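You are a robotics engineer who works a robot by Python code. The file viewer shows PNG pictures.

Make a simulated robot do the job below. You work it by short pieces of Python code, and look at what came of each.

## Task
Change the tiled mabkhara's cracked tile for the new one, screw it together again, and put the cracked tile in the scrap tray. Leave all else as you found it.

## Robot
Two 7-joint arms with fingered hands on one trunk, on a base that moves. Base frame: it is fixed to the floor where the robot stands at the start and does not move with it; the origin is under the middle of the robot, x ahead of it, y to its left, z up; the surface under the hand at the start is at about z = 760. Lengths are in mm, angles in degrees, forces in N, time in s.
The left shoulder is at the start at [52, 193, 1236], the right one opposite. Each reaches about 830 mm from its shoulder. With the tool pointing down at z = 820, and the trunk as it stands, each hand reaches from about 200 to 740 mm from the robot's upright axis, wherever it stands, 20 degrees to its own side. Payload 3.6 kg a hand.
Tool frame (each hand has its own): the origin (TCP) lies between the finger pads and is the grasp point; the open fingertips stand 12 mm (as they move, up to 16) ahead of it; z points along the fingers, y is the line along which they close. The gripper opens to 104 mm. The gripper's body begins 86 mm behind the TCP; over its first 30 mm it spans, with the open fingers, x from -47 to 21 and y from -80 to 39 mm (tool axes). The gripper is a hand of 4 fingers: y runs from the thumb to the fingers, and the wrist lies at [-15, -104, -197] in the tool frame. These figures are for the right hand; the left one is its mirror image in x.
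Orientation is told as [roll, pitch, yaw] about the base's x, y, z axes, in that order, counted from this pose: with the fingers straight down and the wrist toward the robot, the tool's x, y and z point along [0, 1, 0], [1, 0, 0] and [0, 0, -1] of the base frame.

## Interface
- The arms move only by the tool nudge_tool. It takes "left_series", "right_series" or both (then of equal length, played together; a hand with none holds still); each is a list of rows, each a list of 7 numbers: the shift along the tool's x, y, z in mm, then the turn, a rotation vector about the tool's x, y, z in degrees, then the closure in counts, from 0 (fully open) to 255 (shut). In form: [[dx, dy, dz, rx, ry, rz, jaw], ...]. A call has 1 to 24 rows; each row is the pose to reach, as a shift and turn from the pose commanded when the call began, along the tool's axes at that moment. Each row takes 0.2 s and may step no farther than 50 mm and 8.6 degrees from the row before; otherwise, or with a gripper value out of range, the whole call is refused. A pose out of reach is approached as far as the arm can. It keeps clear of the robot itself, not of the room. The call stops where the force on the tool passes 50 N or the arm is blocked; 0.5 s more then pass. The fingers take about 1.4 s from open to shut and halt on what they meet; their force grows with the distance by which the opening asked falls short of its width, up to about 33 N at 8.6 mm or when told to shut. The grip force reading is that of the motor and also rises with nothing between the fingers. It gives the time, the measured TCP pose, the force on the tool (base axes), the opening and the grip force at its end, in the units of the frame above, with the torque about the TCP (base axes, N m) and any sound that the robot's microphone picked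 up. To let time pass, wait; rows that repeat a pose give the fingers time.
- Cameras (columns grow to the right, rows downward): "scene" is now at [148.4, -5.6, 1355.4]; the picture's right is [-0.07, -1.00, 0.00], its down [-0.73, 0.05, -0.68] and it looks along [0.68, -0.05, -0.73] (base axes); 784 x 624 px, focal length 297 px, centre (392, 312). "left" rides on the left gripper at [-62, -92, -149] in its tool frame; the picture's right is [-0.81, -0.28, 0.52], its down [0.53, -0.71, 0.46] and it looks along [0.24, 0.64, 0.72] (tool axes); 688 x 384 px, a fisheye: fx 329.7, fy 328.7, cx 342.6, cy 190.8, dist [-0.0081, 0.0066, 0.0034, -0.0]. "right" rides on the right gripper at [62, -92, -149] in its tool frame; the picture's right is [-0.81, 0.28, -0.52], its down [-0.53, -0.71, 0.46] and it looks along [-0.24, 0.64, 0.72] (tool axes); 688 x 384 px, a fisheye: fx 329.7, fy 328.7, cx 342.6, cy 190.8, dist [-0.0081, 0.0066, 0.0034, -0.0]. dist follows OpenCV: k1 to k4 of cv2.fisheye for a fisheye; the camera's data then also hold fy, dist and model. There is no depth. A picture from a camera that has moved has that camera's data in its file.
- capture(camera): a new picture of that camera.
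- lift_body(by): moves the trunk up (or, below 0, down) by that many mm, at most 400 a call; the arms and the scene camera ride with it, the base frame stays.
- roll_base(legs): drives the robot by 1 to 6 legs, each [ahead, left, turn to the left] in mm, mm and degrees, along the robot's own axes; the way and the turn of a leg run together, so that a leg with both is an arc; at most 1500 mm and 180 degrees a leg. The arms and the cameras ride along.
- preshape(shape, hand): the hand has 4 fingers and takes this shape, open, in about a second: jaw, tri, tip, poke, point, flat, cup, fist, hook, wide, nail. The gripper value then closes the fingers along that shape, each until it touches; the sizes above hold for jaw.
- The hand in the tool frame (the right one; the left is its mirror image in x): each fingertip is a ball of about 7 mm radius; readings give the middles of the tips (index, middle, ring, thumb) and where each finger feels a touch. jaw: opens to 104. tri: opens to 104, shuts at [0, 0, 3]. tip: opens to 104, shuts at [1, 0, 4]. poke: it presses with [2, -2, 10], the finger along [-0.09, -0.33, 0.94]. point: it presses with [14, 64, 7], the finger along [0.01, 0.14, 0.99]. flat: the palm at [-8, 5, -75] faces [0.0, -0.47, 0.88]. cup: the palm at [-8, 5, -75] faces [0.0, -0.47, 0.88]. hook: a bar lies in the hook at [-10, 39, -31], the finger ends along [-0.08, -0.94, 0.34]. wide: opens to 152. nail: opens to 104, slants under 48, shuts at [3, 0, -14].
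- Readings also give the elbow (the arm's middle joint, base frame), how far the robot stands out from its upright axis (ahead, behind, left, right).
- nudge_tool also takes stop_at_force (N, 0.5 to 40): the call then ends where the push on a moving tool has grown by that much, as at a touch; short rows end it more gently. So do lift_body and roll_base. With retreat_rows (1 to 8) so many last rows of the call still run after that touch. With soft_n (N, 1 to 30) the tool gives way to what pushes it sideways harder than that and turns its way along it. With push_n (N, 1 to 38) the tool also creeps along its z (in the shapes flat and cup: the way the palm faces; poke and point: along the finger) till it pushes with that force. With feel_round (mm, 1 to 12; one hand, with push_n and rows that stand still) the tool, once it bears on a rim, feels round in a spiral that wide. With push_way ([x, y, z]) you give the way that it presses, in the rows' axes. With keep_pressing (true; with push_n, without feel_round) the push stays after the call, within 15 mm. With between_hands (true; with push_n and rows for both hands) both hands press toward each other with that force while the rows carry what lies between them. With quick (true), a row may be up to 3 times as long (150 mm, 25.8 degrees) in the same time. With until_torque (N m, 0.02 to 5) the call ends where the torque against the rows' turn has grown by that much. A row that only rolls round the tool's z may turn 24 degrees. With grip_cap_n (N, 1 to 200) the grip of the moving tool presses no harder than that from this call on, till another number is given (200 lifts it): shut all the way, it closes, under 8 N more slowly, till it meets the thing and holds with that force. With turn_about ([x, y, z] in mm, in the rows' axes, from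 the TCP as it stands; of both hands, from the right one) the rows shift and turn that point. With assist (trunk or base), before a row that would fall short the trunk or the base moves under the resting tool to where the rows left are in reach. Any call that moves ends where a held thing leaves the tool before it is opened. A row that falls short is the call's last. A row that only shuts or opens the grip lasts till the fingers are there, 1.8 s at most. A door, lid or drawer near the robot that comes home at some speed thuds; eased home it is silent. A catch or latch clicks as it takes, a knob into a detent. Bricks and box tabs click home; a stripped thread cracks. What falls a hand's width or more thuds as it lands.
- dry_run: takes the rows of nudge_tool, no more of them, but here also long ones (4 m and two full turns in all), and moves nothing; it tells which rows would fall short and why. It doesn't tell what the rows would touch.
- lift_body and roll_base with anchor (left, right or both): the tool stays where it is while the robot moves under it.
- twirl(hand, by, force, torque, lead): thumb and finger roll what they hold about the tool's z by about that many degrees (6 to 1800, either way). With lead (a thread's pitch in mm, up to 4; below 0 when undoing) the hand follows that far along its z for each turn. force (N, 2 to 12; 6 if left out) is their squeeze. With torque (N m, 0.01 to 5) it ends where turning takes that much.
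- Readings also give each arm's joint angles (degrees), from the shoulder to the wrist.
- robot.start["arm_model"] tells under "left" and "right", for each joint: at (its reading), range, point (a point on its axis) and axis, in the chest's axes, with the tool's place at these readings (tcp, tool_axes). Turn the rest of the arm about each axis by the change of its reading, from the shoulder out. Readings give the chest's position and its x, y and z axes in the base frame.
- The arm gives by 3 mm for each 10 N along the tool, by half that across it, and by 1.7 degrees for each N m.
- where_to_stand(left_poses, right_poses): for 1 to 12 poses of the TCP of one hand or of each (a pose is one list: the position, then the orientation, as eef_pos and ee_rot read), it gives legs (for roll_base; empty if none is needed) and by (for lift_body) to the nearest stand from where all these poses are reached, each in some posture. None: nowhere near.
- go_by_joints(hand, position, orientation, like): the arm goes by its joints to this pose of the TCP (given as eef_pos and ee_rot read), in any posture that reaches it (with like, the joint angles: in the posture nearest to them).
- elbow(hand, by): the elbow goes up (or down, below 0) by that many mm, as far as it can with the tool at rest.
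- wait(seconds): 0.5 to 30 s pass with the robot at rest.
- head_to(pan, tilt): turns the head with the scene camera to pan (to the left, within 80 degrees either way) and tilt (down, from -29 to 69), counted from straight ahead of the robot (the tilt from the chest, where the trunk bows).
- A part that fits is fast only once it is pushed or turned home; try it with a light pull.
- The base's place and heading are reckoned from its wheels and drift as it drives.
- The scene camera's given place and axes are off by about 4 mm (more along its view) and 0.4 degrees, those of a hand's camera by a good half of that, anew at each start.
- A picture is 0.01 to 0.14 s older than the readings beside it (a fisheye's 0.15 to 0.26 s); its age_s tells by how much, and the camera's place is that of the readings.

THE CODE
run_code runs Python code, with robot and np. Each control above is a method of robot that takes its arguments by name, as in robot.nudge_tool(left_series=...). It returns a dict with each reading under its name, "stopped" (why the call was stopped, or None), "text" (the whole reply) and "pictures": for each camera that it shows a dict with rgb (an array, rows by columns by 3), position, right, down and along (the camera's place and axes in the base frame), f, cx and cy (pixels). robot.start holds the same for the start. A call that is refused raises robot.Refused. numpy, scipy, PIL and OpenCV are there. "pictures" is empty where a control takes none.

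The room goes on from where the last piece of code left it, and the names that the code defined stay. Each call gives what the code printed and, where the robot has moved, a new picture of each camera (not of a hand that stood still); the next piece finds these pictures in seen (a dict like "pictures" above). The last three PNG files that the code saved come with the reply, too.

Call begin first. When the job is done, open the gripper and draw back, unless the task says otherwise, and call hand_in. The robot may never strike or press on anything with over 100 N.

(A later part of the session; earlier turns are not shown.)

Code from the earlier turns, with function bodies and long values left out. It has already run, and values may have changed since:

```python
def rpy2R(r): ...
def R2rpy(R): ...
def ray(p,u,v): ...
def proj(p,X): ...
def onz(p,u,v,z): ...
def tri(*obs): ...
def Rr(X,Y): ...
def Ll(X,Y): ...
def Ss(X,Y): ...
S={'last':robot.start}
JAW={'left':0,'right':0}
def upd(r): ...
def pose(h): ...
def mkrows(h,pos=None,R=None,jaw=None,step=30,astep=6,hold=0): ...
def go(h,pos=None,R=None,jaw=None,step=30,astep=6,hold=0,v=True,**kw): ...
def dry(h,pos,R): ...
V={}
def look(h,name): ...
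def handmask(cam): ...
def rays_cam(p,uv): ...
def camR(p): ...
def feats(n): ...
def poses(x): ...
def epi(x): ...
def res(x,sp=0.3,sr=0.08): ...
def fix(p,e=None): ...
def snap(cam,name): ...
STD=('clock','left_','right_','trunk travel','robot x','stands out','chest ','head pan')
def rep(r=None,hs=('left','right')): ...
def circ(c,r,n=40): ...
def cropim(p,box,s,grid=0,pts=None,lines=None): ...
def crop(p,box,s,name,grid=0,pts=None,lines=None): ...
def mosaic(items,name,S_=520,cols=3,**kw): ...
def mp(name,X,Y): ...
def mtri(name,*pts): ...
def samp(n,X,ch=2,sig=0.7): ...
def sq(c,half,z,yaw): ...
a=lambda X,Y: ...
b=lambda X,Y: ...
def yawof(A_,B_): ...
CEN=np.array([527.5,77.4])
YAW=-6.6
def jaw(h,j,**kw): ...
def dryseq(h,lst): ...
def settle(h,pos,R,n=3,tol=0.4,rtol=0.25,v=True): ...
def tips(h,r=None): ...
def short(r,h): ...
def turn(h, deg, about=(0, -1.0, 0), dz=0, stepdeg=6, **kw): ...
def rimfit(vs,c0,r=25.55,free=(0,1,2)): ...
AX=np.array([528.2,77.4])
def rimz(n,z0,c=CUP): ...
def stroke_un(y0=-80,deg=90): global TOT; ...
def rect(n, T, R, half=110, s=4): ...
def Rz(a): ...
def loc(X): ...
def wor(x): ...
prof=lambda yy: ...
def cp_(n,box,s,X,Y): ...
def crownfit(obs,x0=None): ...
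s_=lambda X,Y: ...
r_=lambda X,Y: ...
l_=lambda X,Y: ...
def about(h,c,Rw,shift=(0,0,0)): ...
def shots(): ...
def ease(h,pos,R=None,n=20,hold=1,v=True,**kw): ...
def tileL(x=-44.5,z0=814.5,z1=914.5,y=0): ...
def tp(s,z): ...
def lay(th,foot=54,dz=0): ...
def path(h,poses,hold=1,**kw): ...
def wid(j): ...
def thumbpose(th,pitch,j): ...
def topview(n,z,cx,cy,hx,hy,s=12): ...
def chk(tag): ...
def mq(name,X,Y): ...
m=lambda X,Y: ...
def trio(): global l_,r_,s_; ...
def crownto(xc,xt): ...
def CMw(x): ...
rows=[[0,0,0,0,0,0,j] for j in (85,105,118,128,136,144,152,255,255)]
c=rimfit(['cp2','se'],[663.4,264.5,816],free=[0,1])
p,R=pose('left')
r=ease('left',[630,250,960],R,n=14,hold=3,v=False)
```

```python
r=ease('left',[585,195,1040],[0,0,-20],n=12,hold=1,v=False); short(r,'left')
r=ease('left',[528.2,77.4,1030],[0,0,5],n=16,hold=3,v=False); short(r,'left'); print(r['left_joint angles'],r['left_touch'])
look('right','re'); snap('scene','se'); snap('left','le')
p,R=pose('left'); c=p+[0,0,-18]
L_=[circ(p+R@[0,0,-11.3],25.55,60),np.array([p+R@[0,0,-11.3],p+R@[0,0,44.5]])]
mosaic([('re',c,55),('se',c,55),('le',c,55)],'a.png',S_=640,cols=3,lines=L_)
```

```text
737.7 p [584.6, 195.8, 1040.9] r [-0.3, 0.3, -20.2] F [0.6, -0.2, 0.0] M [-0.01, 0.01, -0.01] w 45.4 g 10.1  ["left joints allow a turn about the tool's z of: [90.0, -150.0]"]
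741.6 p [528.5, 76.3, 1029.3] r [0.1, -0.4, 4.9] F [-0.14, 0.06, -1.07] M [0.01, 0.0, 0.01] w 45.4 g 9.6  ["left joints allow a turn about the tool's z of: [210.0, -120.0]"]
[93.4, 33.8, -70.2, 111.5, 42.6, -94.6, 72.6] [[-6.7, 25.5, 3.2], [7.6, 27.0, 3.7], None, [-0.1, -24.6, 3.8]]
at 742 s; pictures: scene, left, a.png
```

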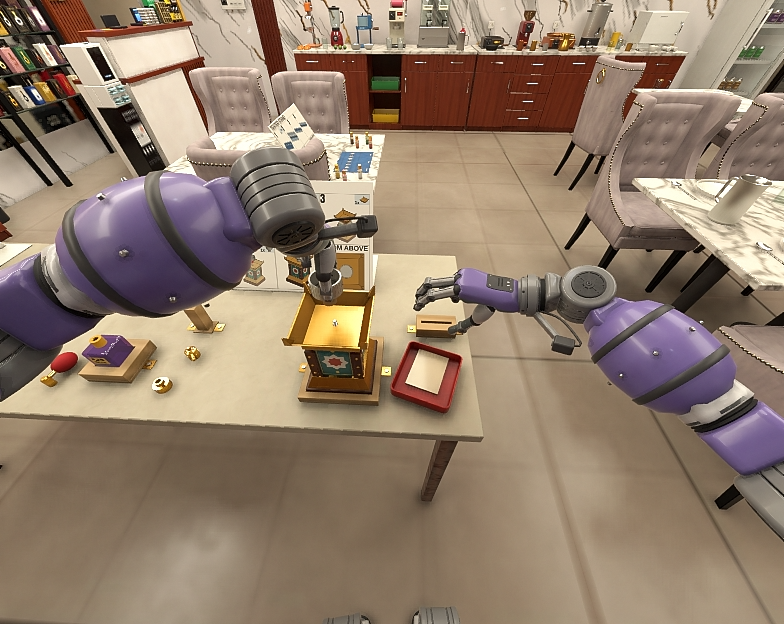

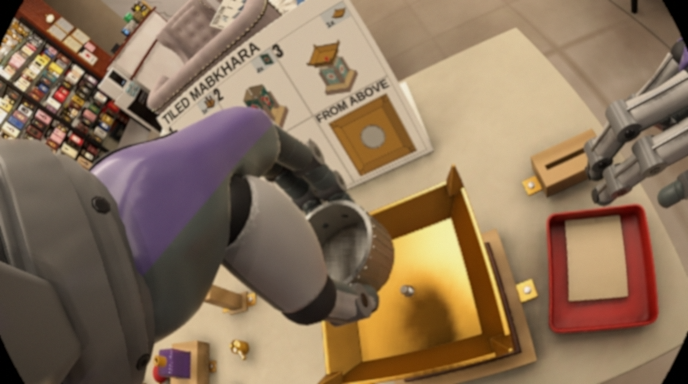

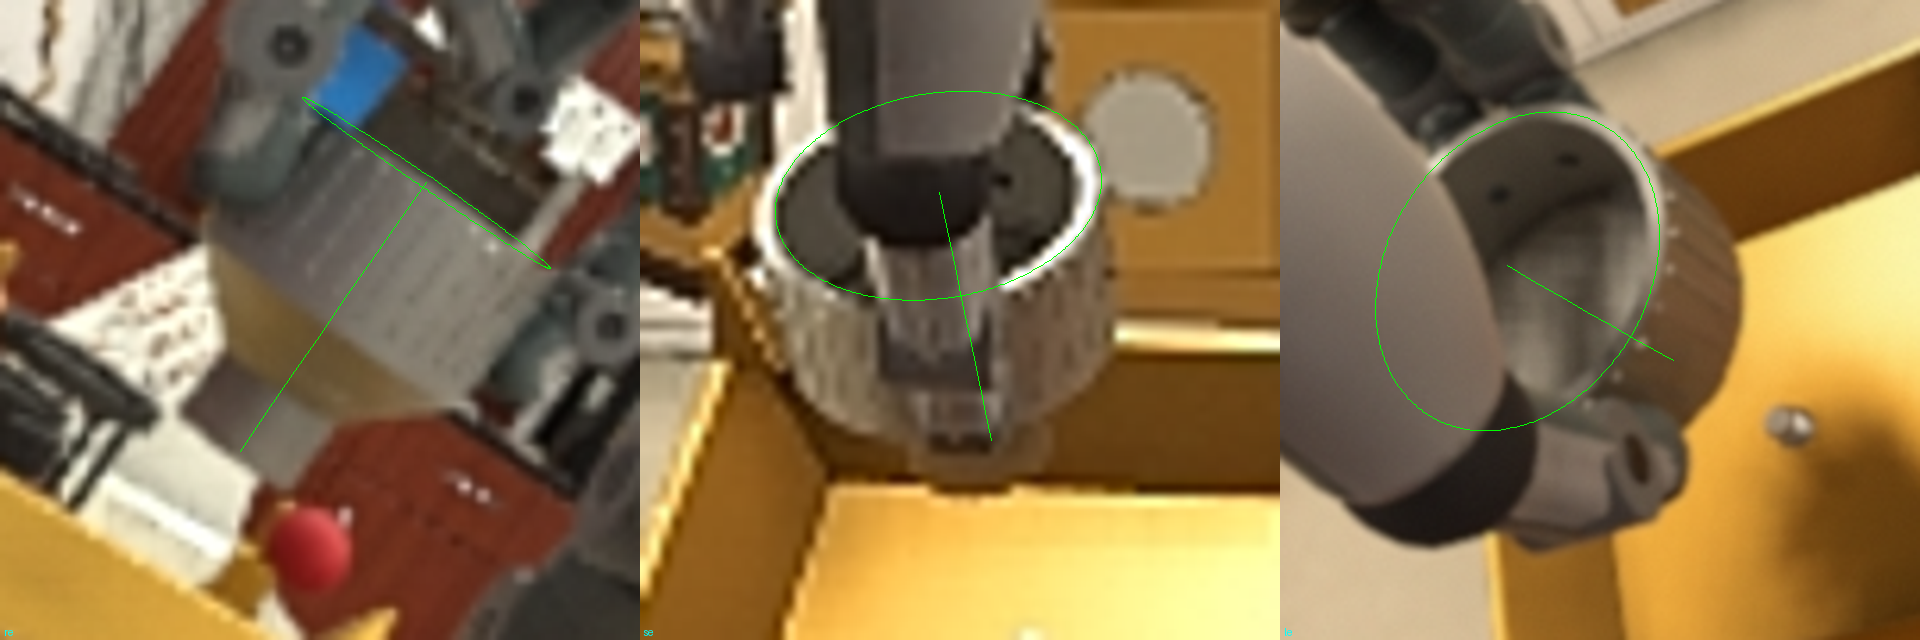

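```python
r=ease('left',[528.0,76.2,986],[0,0,5],n=12,hold=3,v=False,stop_at_force=3); short(r,'left'); print(r['left_joint angles'])
look('right','re'); snap('scene','se'); snap('left','le')
p,R=pose('left'); c=wor([0,0,950])
def cupl(c0,ax=np.array([0,0,1.])):
    # c0: foot centre
    e1=np.cross(ax,[1,0,0]); e1/=np.linalg.norm(e1); e2=np.cross(ax,e1); t=np.linspace(0,2*np.pi,61)[:,None]
    return [c0+ax*h+r_*(np.cos(t)*e1+np.sin(t)*e2) for h,r_ in ((0,12),(56,25.55))]
ft=p+R@[1.5,0.5,44.5]; print(ft)
mosaic([('re',c,45),('se',c,45),('le',c,55)],'a.png',S_=640,cols=3,lines=cupl(ft,-R[:,2]),pts=[wor([0,0,933.5])])
```

```text
745.4 p [527.3, 76.6, 985.2] r [0.2, 0.1, 5.4] F [-0.01, -0.03, -0.9] M [-0.02, 0.01, 0.03] w 45.4 g 10.1  ["left joints allow a turn about the tool's z of: [210.0, -120.0]"]
[88.8, 33.8, -72.4, 110.4, 37.9, -91.3, 73.8]
[527.46468754  78.18772433 940.70470219]
at 746 s; pictures: scene, left, a.png
```

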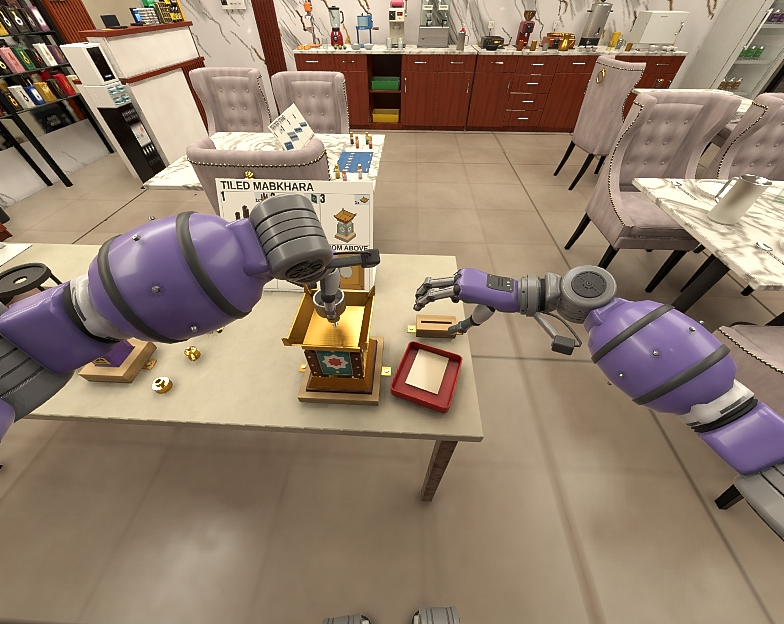

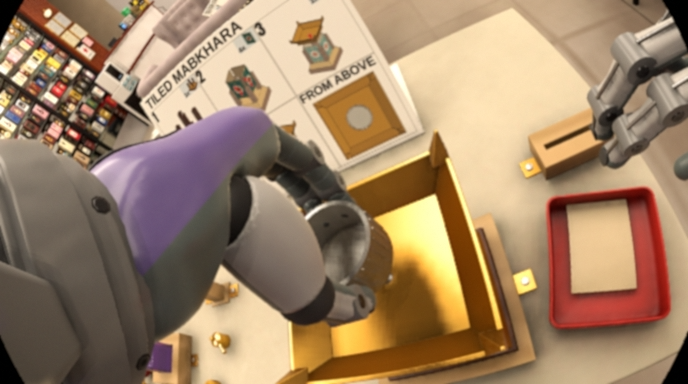

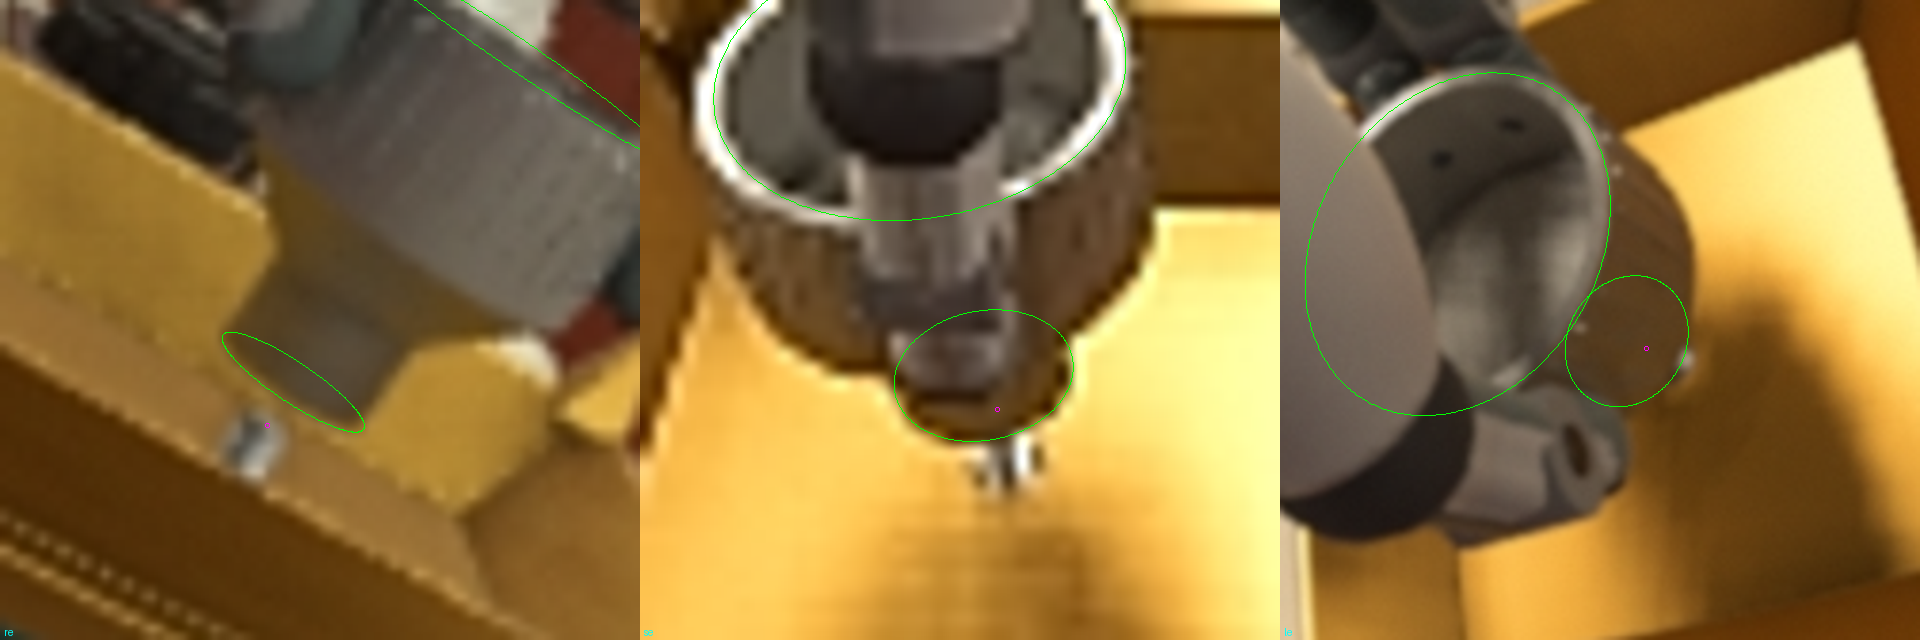

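```python
r=ease('left',[527.4,75.4,981],[0,0,5],n=6,hold=3,v=False,stop_at_force=2); short(r,'left')
p,R=pose('left'); print((p+R@[2.0,0.5,44.5]).round(1))
look('right','re'); snap('scene','se'); snap('left','le')
ft=p+R@[2.0,0.5,44.5]; c=wor([0,0,950])
mosaic([('re',c,45),('se',c,45)],'a.png',S_=700,cols=2,lines=cupl(np.r_[CEN,ft[2]]),pts=[wor([0,0,933.5])])
```

```text
748.0 p [528.3, 74.2, 981.2] r [-0.4, 0.2, 4.9] F [0.27, 0.25, -0.87] M [0.01, -0.03, 0.0] w 44.5 g 9.8  ["left joints allow a turn about the tool's z of: [210.0, -120.0]"]
[528.5  75.9 936.7]
at 748 s; pictures: scene, left, a.png
```

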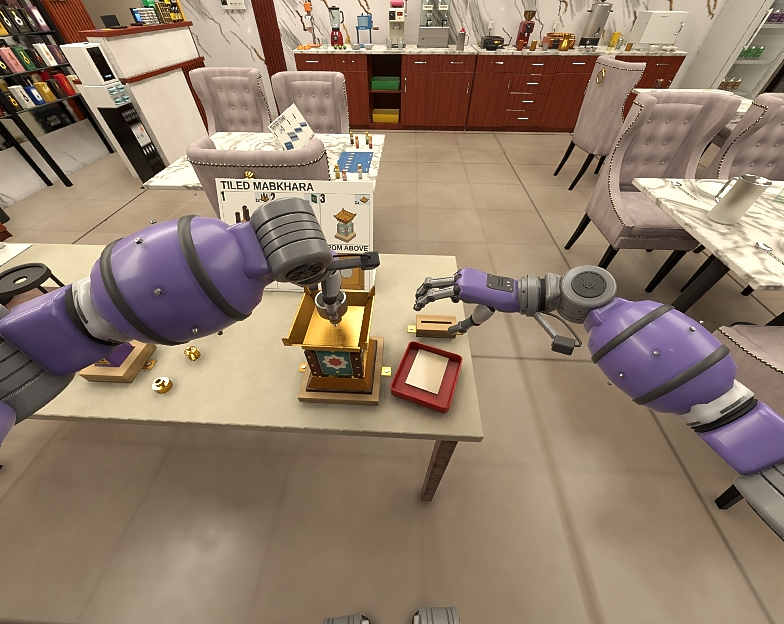

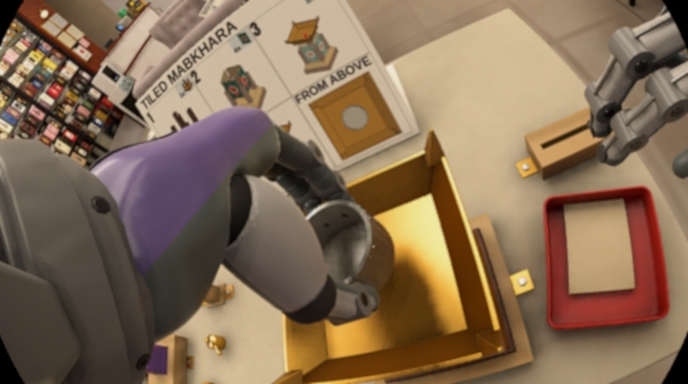

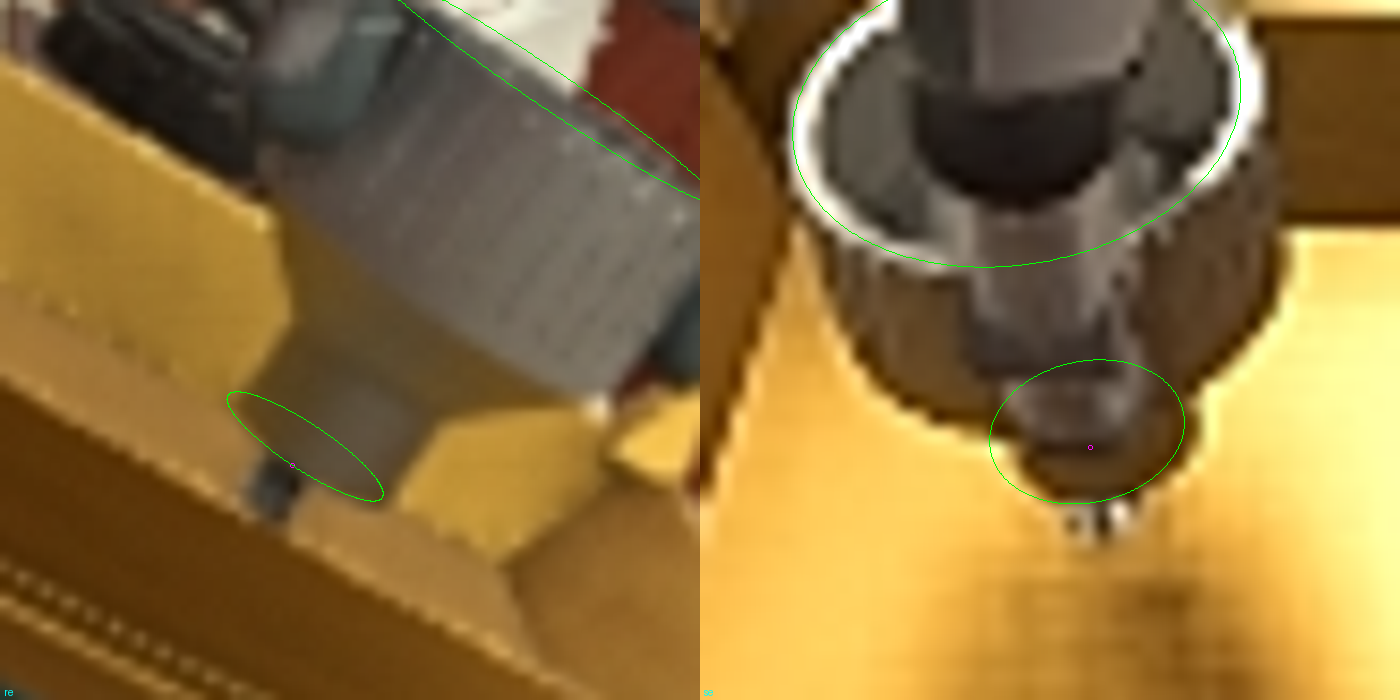

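```python
FOOT=np.array([2.0,0.5,44.5])
def foot():
    p,R=pose('left'); return p+R@FOOT
def nud(dw,n=3,**kw):
    p,R=pose('left'); d=R.T@np.array(dw,float)
    rows=[list(map(float,d*(i+1)/n))+[0,0,0,JAW['left']] for i in range(n)]; rows+=[rows[-1]]*3
    return upd(robot.nudge_tool(left_series=rows,**kw))
for i in range(5):
    e=np.r_[CEN,936.0]-foot(); print(foot().round(1))
    if np.linalg.norm(e[:2])<0.6: break
    e[2]=0; r=nud(e*0.6,n=2); short(r,'left')
print(foot().round(1))
```

```text
[528.6  76.  936.8]
749.5 p [528.5, 75.4, 980.5] r [-0.4, 0.2, 4.9] F [0.09, 0.09, -1.21] M [-0.01, 0.0, -0.01] w 44.5 g 10.0  ["left joints allow a turn about the tool's z of: [210.0, -120.0]"]
[528.7  77.1 936. ]
750.6 p [528.1, 75.1, 981.3] r [-0.4, 0.2, 4.9] F [-0.3, -0.05, -1.07] M [-0.02, -0.03, 0.02] w 44.9 g 10.3  ["left joints allow a turn about the tool's z of: [210.0, -120.0]"]
[528.3  76.8 936.8]
751.7 p [526.6, 75.9, 982.3] r [-0.4, 0.2, 4.9] F [-0.13, -0.17, -0.96] M [0.01, -0.01, -0.01] w 45.6 g 10.1  ["left joints allow a turn about the tool's z of: [210.0, -120.0]"]
[526.8  77.6 937.8]
752.8 p [526.6, 75.8, 982.3] r [-0.4, 0.2, 4.9] F [0.07, 0.17, -0.93] M [-0.03, 0.05, 0.0] w 45.6 g 10.1  ["left joints allow a turn about the tool's z of: [210.0, -120.0]"]
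[526.8  77.5 937.8]
753.9 p [528.5, 76.4, 981.5] r [-0.4, 0.2, 4.9] F [-0.08, 0.08, -1.52] M [0.01, 0.0, 0.03] w 46.0 g 9.5  ["left joints allow a turn about the tool's z of: [210.0, -120.0]"]
[528.7  78.1 937. ]
at 754 s; pictures: scene
```

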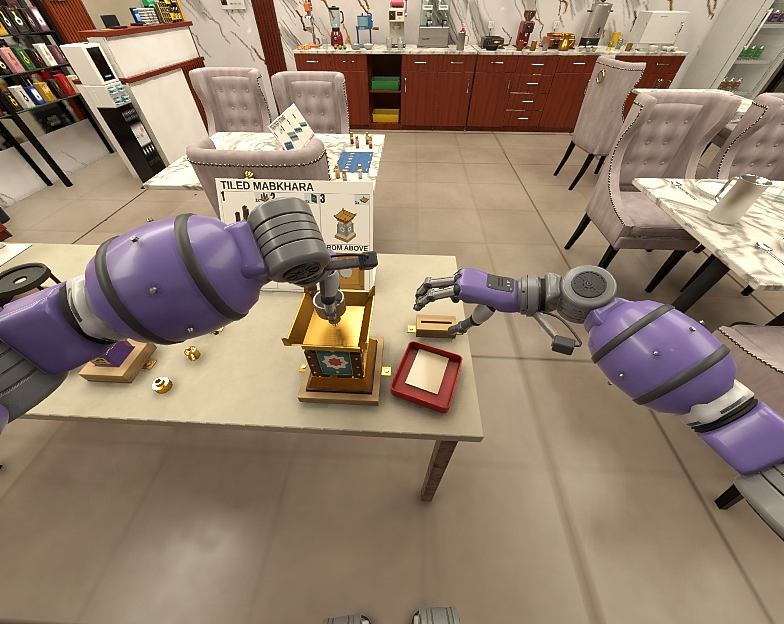

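```python
r=nud([-0.8,-0.5,-12],n=12,stop_at_force=2.5); short(r,'left'); print(foot().round(1), r['left_touch'])
look('right','re'); snap('scene','se'); snap('left','le'); short(S['last'],'left')
ft=foot(); c=wor([0,0,950])
mosaic([('re',c,45),('se',c,45)],'a.png',S_=700,cols=2,lines=cupl(np.r_[CEN,ft[2]]),pts=[wor([0,0,933.5])])
```

```text
756.7 p [526.3, 74.5, 971.3] r [-0.4, 0.2, 4.9] F [-0.3, -2.3, -2.2] M [-0.02, -0.05, -0.03] w 45.9 g 9.8 stopped in row 11 (left hand): the force on the tool changed by as much as was asked; the commanded pose now lies on the row's line, as far along as the tool got ["left joints allow a turn about the tool's z of: [210.0, -120.0]", "stopped in row 11 (left hand): the force on the tool changed by as much as was asked; the commanded pose now lies on the row's line, as far along as the tool got"]
[526.5  76.2 926.8] [[-7.2, 25.5, 5.2], [9.5, 27.4, 2.7], None, [0.4, -25.1, 2.9]]
757.2 p [526.3, 74.6, 971.4] r [-0.4, 0.2, 4.9] F [0.17, -2.28, -2.12] M [-0.01, -0.04, 0.04] w 46.1 g 10.1  []
at 757 s; pictures: scene, left, a.png
```

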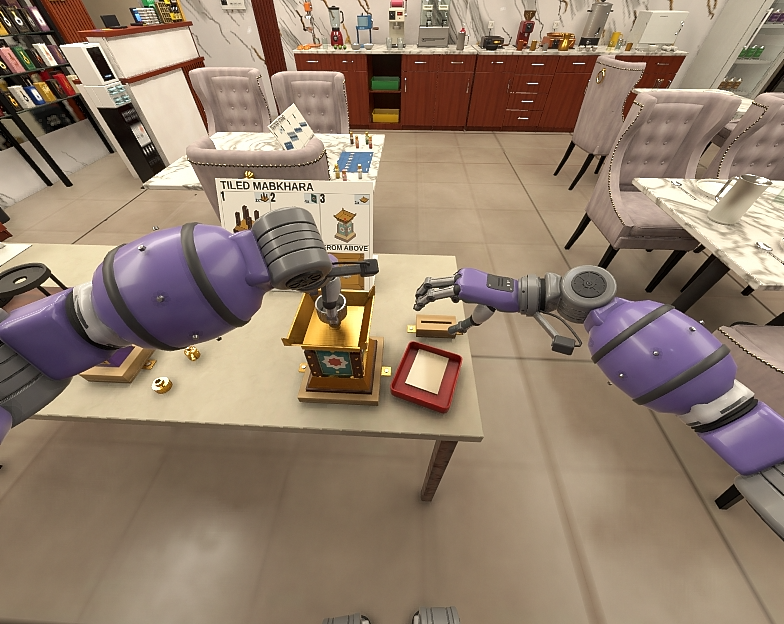

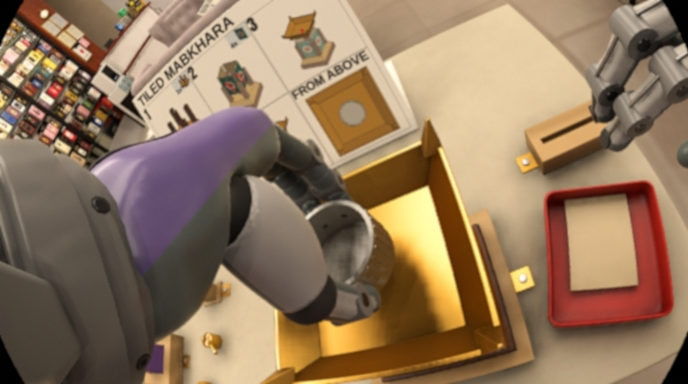

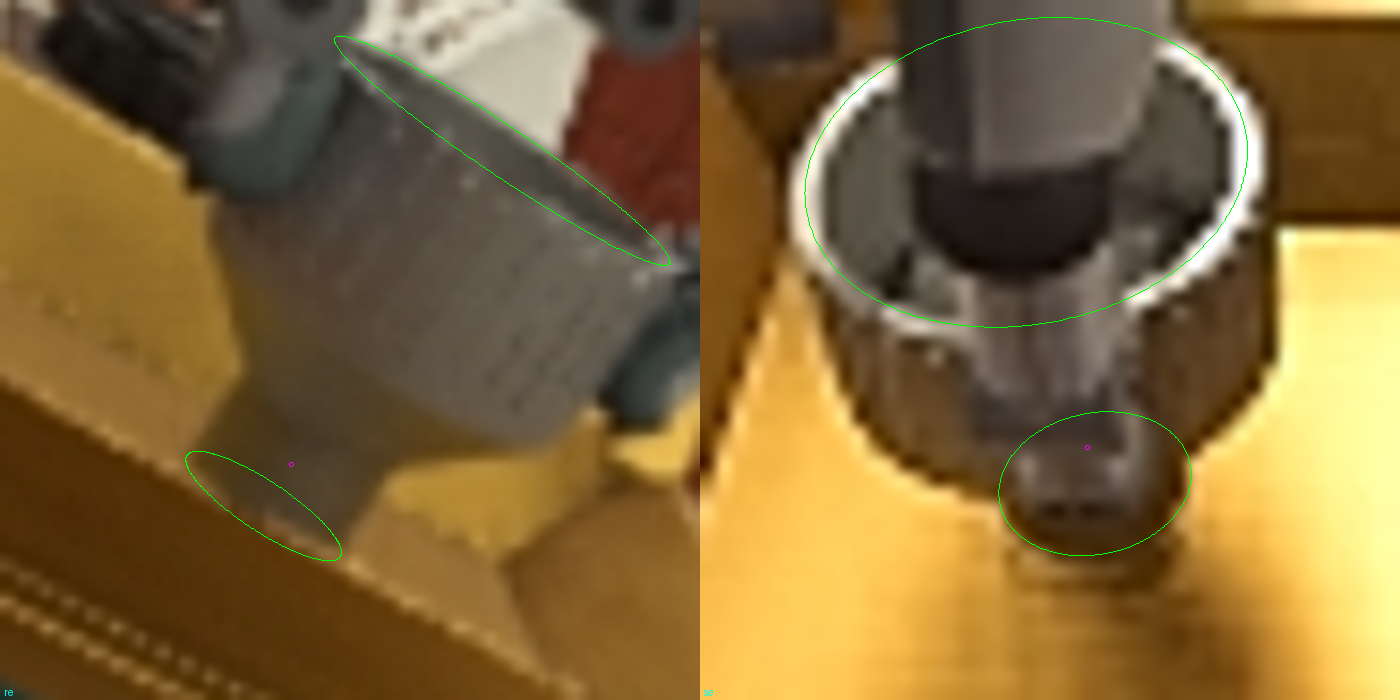

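```python
p,R=pose('left'); ab=R.T@(np.r_[CEN,p[2]]-p); print(ab.round(1))
ab=np.array([1.6,0.7,0])
r=turn('left',-82,about=ab,dz=-0.6,stepdeg=5,until_torque=0.25); short(r,'left'); print(r['left_joint angles'],r['left_touch'],foot().round(1))
look('right','re'); snap('scene','se'); snap('left','le'); short(S['last'],'left')
ft=foot(); c=wor([0,0,950])
mosaic([('re',c,45),('se',c,45)],'a.png',S_=700,cols=2,lines=cupl(np.r_[CEN,926.5]),pts=[wor([0,0,933.5])])
```

```text
[ 2.7  1.4 -0. ]
761.1 p [524.5, 79.1, 971.9] r [0.0, -0.3, -77.2] F [-0.61, 2.26, -0.04] M [0.02, 0.02, 0.05] w 45.0 g 9.9  ["left joints allow a turn about the tool's z of: [130.0, -200.0]"]
[91.0, 39.9, -71.8, 89.1, 94.8, -62.8, -35.4] [[-6.9, 24.2, 3.5], [8.1, 26.4, 3.7], None, [0.2, -25.1, 2.4]] [526.6  78.8 927.4]
761.6 p [524.5, 79.1, 971.9] r [0.0, -0.3, -77.2] F [-0.18, 3.01, 0.29] M [0.0, 0.01, 0.06] w 45.0 g 10.2  []
at 762 s; pictures: scene, left, a.png
```

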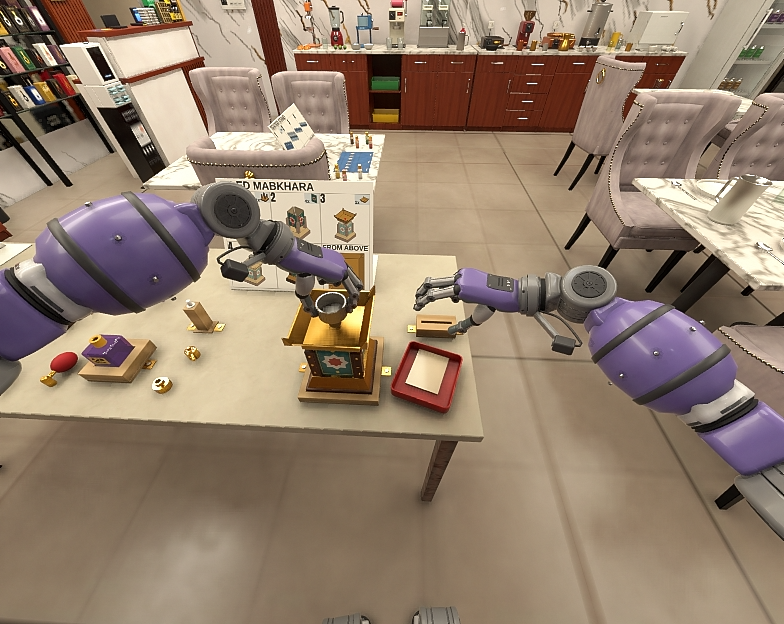

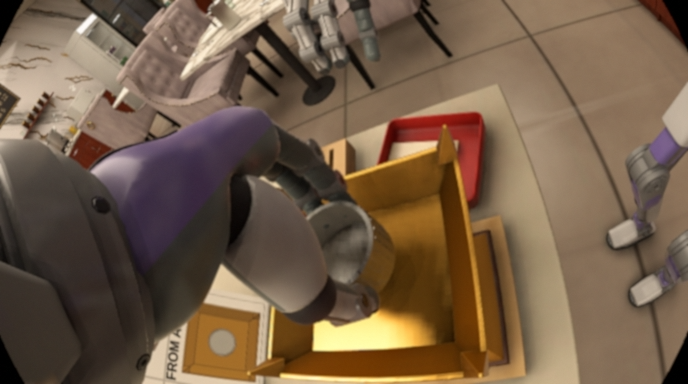

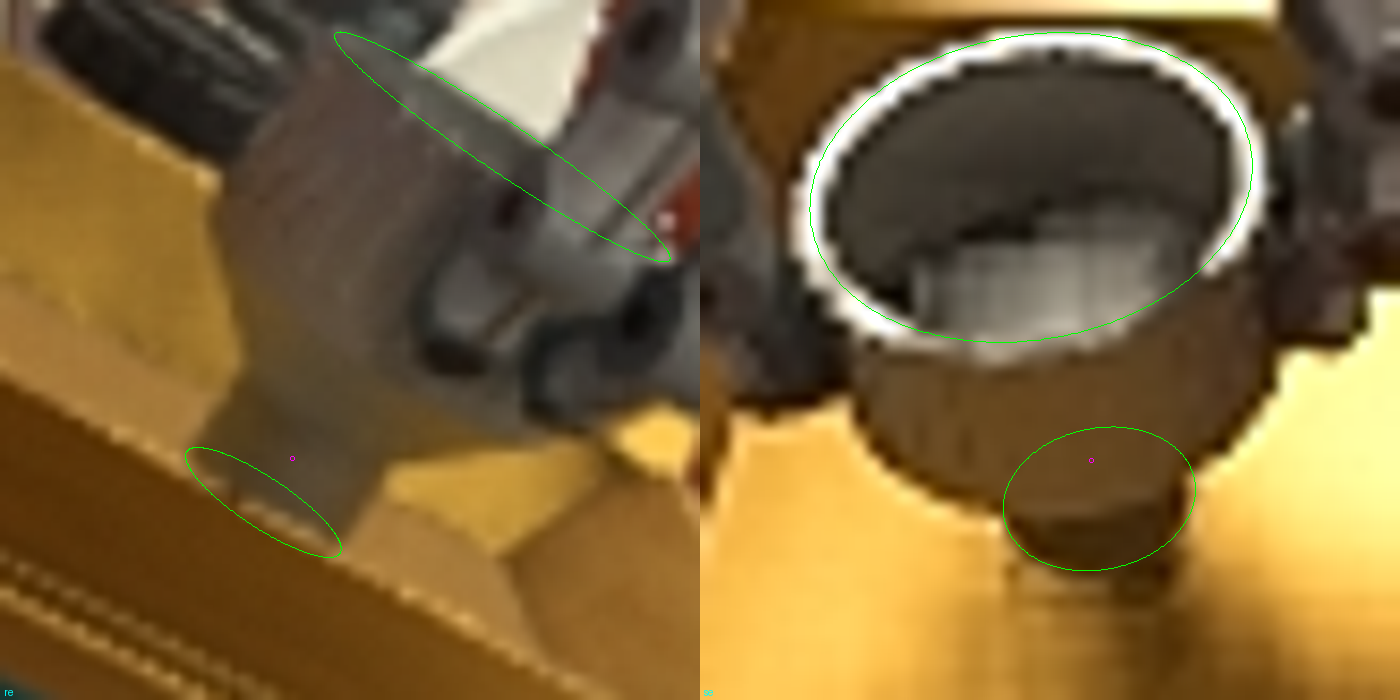

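```python
r=nud([0,0,2.5],n=6,stop_at_force=2.5); short(r,'left'); print(foot().round(1))
r=upd(robot.wait(seconds=0.5)); short(r,'left')
```

```text
763.3 p [526.1, 77.7, 971.7] r [-0.1, -0.3, -77.2] F [-0.8, -0.1, -1.2] M [0.0, -0.01, -0.06] w 44.1 g 10.3 stopped in row 6 (left hand): the force on the tool changed by as much as was asked; the commanded pose now lies on the row's line, as far along as the tool got ["left joints allow a turn about the tool's z of: [130.0, -200.0]", "stopped in row 6 (left hand): the force on the tool changed by as much as was asked; the commanded pose now lies on the row's line, as far along as the tool got"]
[528.1  77.4 927.2]
763.8 p [526.1, 77.7, 971.7] r [-0.1, -0.3, -77.2] F [-1.18, 0.65, -0.56] M [-0.03, 0.01, -0.01] w 44.1 g 9.9  []
at 764 s; pictures: scene
```

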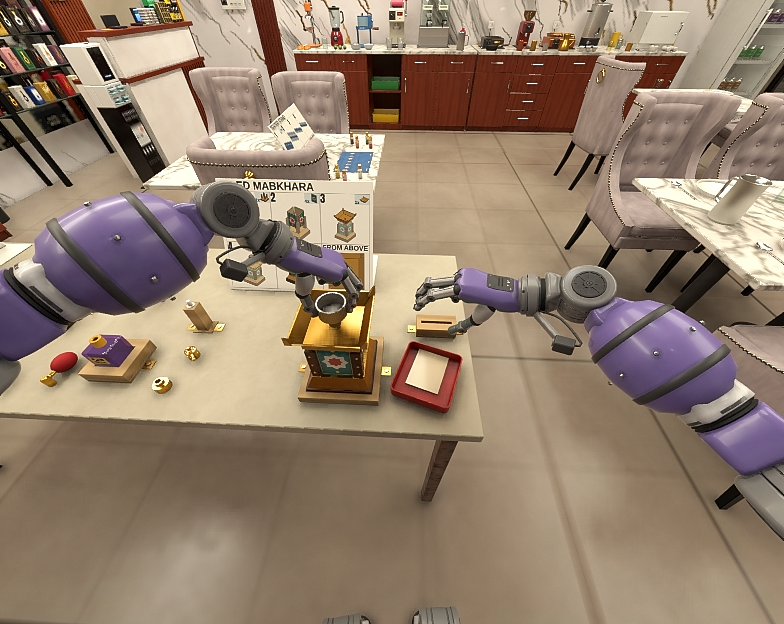

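```python
r=jaw('left',75); short(r,'left')
dryseq('right',[([460,-140,965],[8,-30,40]),([440,-130,960],[15,-20,10])])
go('right',[460,-140,965],[8,-30,40],step=15,astep=5,v=False)
r=go('right',[440,-130,960],[15,-20,10],step=15,astep=5,hold=2,v=False); short(r,'right')
look('right','q0'); snap('scene','se')
print('rim',rimz('q0',982.5), 'home ref',rimz('rb',977.5),V['rb']['position'],V['q0']['position'],V['u90']['position'])
c=wor([0,0,950])
mosaic([('q0',c,50),('u90',c,50),('se',c,50)],'a.png',S_=640,cols=3,lines=cupl(np.r_[CEN,926.5]))
```

```text
765.5 p [526.3, 77.6, 971.7] r [0.0, -0.3, -77.2] F [-0.07, 0.06, -0.26] M [0.0, -0.02, 0.0] w 76.4 g 0.1  ["left joints allow a turn about the tool's z of: [130.0, -200.0]"]
every row is in reach
right fingertips at the last pose, as now bent (base frame): [[476.0, -113.0, 972.0], [479.0, -129.0, 968.0], [424.0, -172.0, 1002.0], [401.0, -136.0, 943.0]]
768.9 p [439.3, -128.7, 958.0] r [15.0, -19.9, 9.7] F [-0.23, -0.49, -0.23] M [0.02, 0.01, -0.02] w 68.5 g 0.2  ["right joints allow a turn about the tool's z of: [0.0, -320.0]"]
rim 983.3 home ref 978.2 [ 295.20134148 -135.90925777 1078.7250363 ] [ 295.80306289 -132.91159209 1077.42809729] [ 295.00145058 -135.80930263 1078.72464907]
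at 769 s; pictures: scene, right, left, a.png
```

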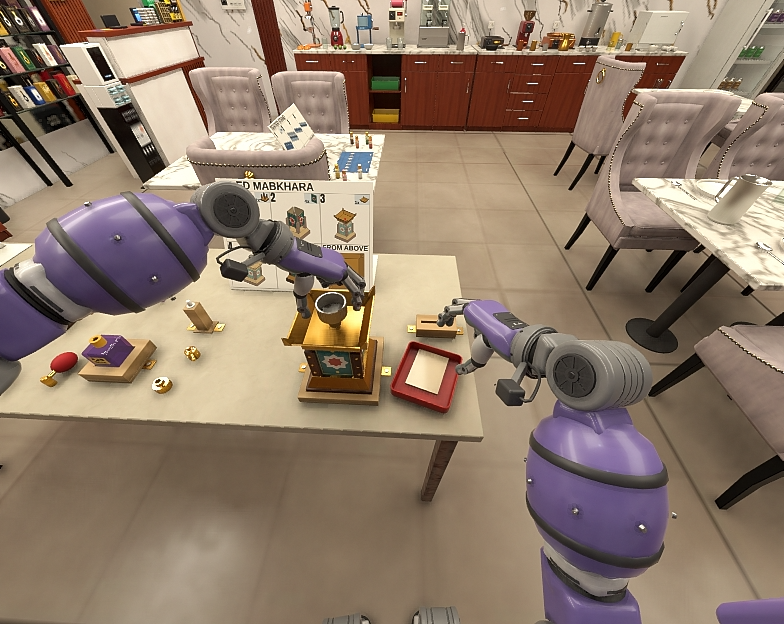

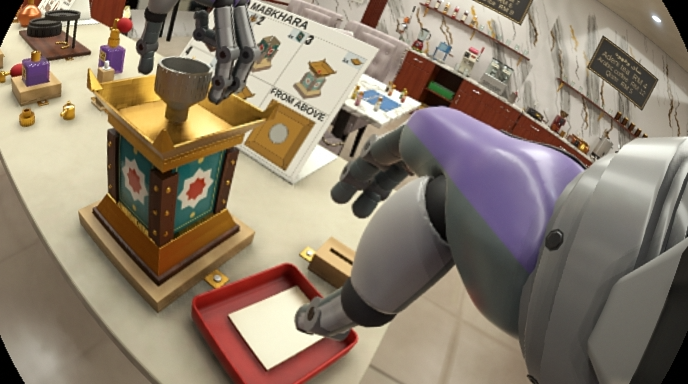

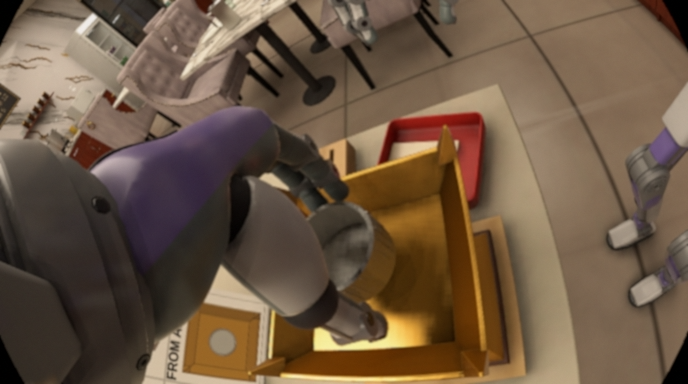

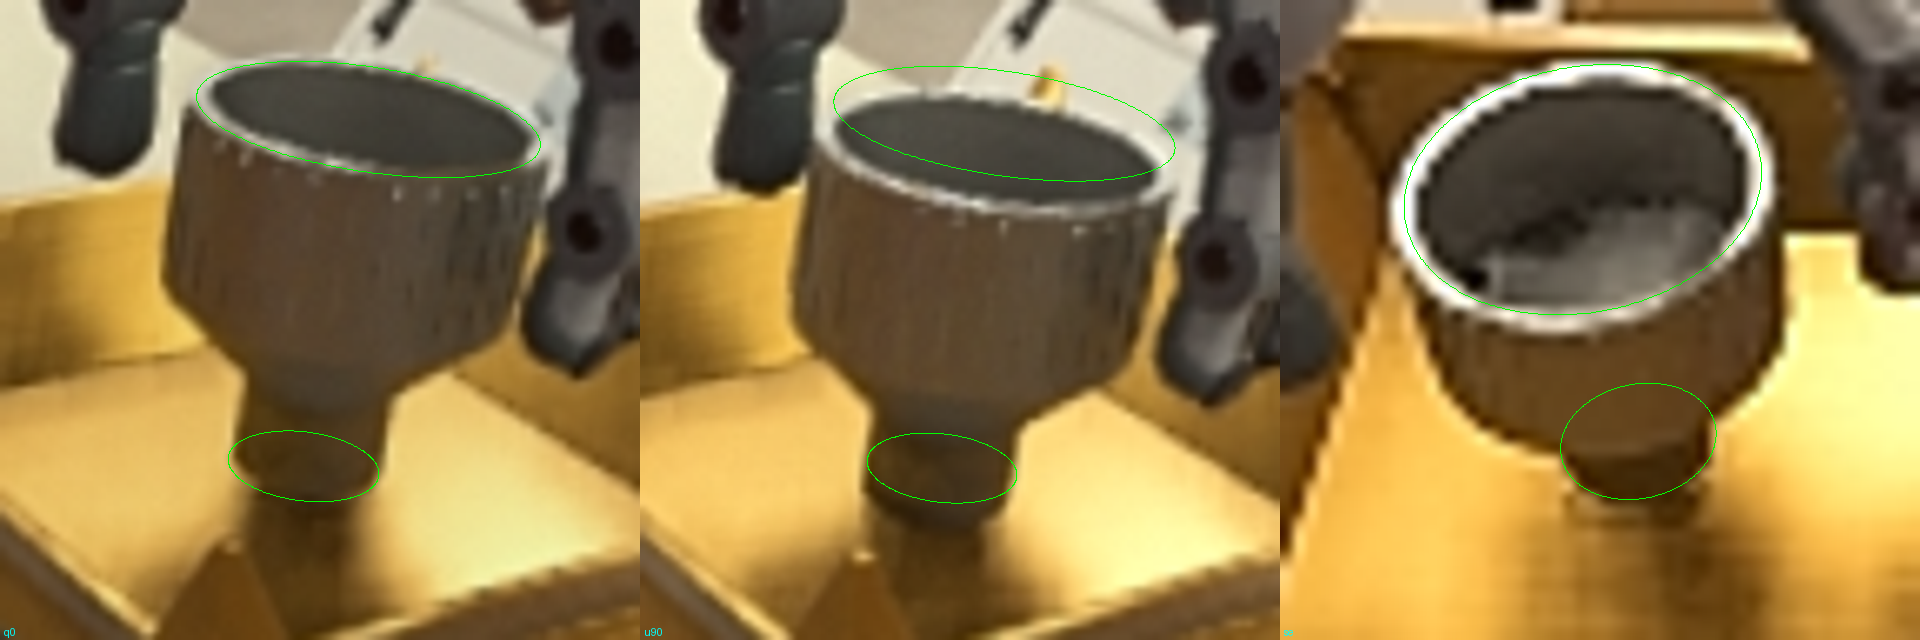

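```python
TURNED=82
def stroke(z,tq=0.25,cap=10,deg=90,push=0.5,stepdeg=6):
    global TURNED
    go('left',[AX[0],AX[1],z],[0,0,10],step=10,astep=7,hold=2,v=False)
    rows=[[0,0,0,0,0,0,j] for j in (105,125,140,255,255)]
    r=upd(robot.nudge_tool(left_series=rows,grip_cap_n=cap)); JAW['left']=255
    y0=r['left_ee_rot'][2]; p,R=pose('left'); ab=R.T@(np.r_[AX,p[2]]-p); ab[2]=0
    F0=r.get('left_mean force'); 
    r=turn('left',-deg,about=ab,dz=-push,stepdeg=stepdeg,until_torque=tq)
    d=y0-r['left_ee_rot'][2]; TURNED+=d
    print(round(TURNED),'d',round(d,1),'p',r['left_eef_pos'],'F0',F0,'F',r.get('left_mean force',r['left_wrist_force']),'M',r['left_moment'],'g',r['left_finger_force'],r['stopped'] or '',[l for l in r['text'].split('\n') if not l.startswith(STD) and 'joints allow' not in l])
    return r
for i in range(3):
    r=stroke(971-1.25*TURNED/360)
    st=r['stopped']
    jaw('left',75); n='q%d'%round(TURNED); look('right',n); print('  rim',rimz(n,982.5))
    if st: break
snap('scene','se'); c=wor([0,0,950])
mosaic([(n,c,50),('se',c,90)],'a.png',S_=640,cols=2,lines=cupl(np.r_[CEN,926.5])+[sq(CEN,53,908.5,YAW)])
```

```text
172 d 90.1 p [526.7, 78.9, 971.1] F0 [0.09, 0.02, -0.12] F [-3.83, 0.1, 0.36] M [-0.04, 0.01, 0.07] g 10.1  []
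  rim 982.9
262 d 90.2 p [527.6, 77.9, 970.6] F0 [-1.17, -0.23, -0.1] F [-2.69, 3.29, 1.05] M [0.01, -0.04, 0.07] g 10.3  []
  rim 982.75
352 d 89.9 p [526.8, 77.9, 968.8] F0 [-0.18, -0.2, -0.06] F [0.26, 2.44, 2.8] M [0.03, 0.03, 0.03] g 9.7  []
  rim 982.35
at 804 s; pictures: scene, left, a.png
```

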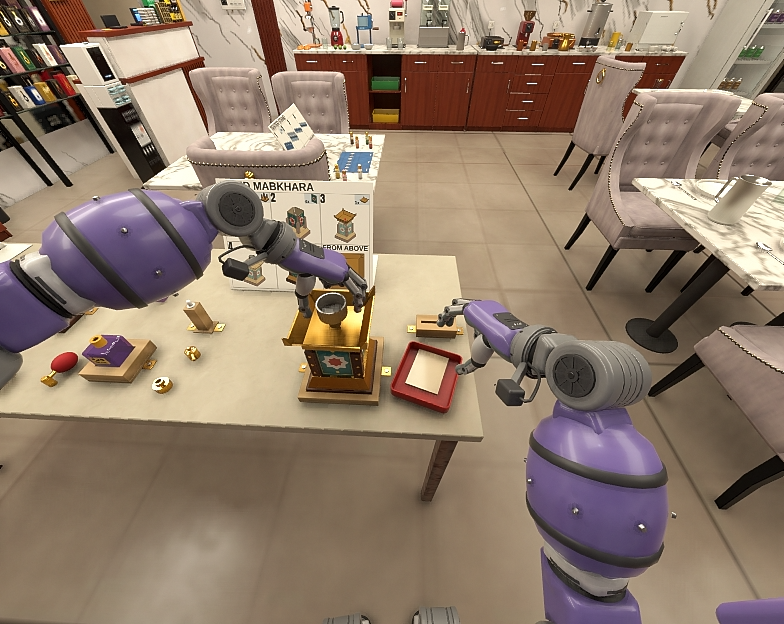

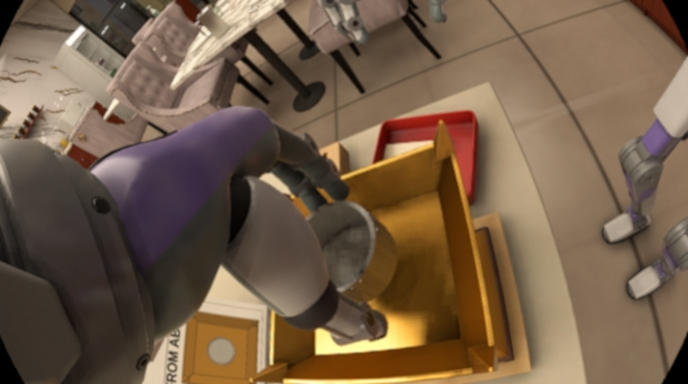

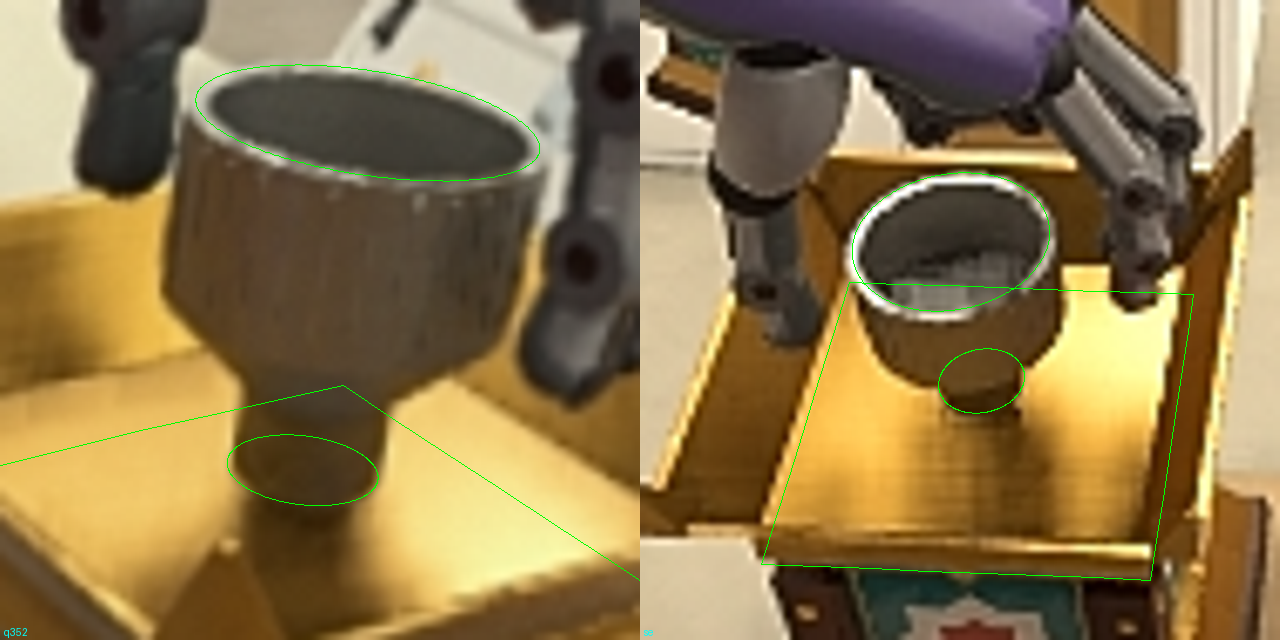

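```python
for i in range(6):
    r=stroke(971-1.25*TURNED/360,push=0.3)
    st=r['stopped']
    jaw('left',75); n='q%d'%round(TURNED); look('right',n); print('  rim',rimz(n,983.5-1.25*TURNED/360))
    if st: break
snap('scene','se'); c=wor([0,0,950])
mosaic([(n,c,50),('se',c,90)],'a.png',S_=640,cols=2,lines=cupl(np.r_[CEN,921.5])+[sq(CEN,53,908.5,YAW)])
```

```text
442 d 89.6 p [528.2, 77.8, 966.8] F0 [-0.18, -0.26, 0.06] F [-4.13, 0.56, 0.43] M [0.05, 0.01, 0.01] g 9.9  []
  rim 982.02
532 d 90.4 p [526.7, 77.9, 969.1] F0 [-0.81, -0.25, -0.22] F [-4.09, 0.39, 0.61] M [0.03, 0.03, 0.03] g 9.9  []
  rim 981.7
622 d 90.1 p [527.8, 77.8, 969.0] F0 [-0.39, -0.08, -0.18] F [-7.22, 0.25, 0.03] M [0.04, 0.05, 0.01] g 9.4  []
  rim 981.44
712 d 89.9 p [529.3, 79.3, 968.7] F0 [-1.24, -0.41, -0.18] F [-3.28, 0.41, -0.18] M [0.0, -0.03, 0.04] g 9.9  []
  rim 981.13
802 d 90.0 p [528.3, 77.6, 967.5] F0 [-0.32, -0.14, 0.0] F [-2.68, 1.4, 0.18] M [0.03, -0.01, 0.09] g 10.2  []
  rim 980.76
892 d 90.0 p [529.4, 79.4, 967.3] F0 [-0.6, -0.29, 0.04] F [-3.78, 1.92, 0.19] M [0.01, -0.02, 0.02] g 10.1  []
  rim 980.55
at 873 s; pictures: scene, left, a.png
```

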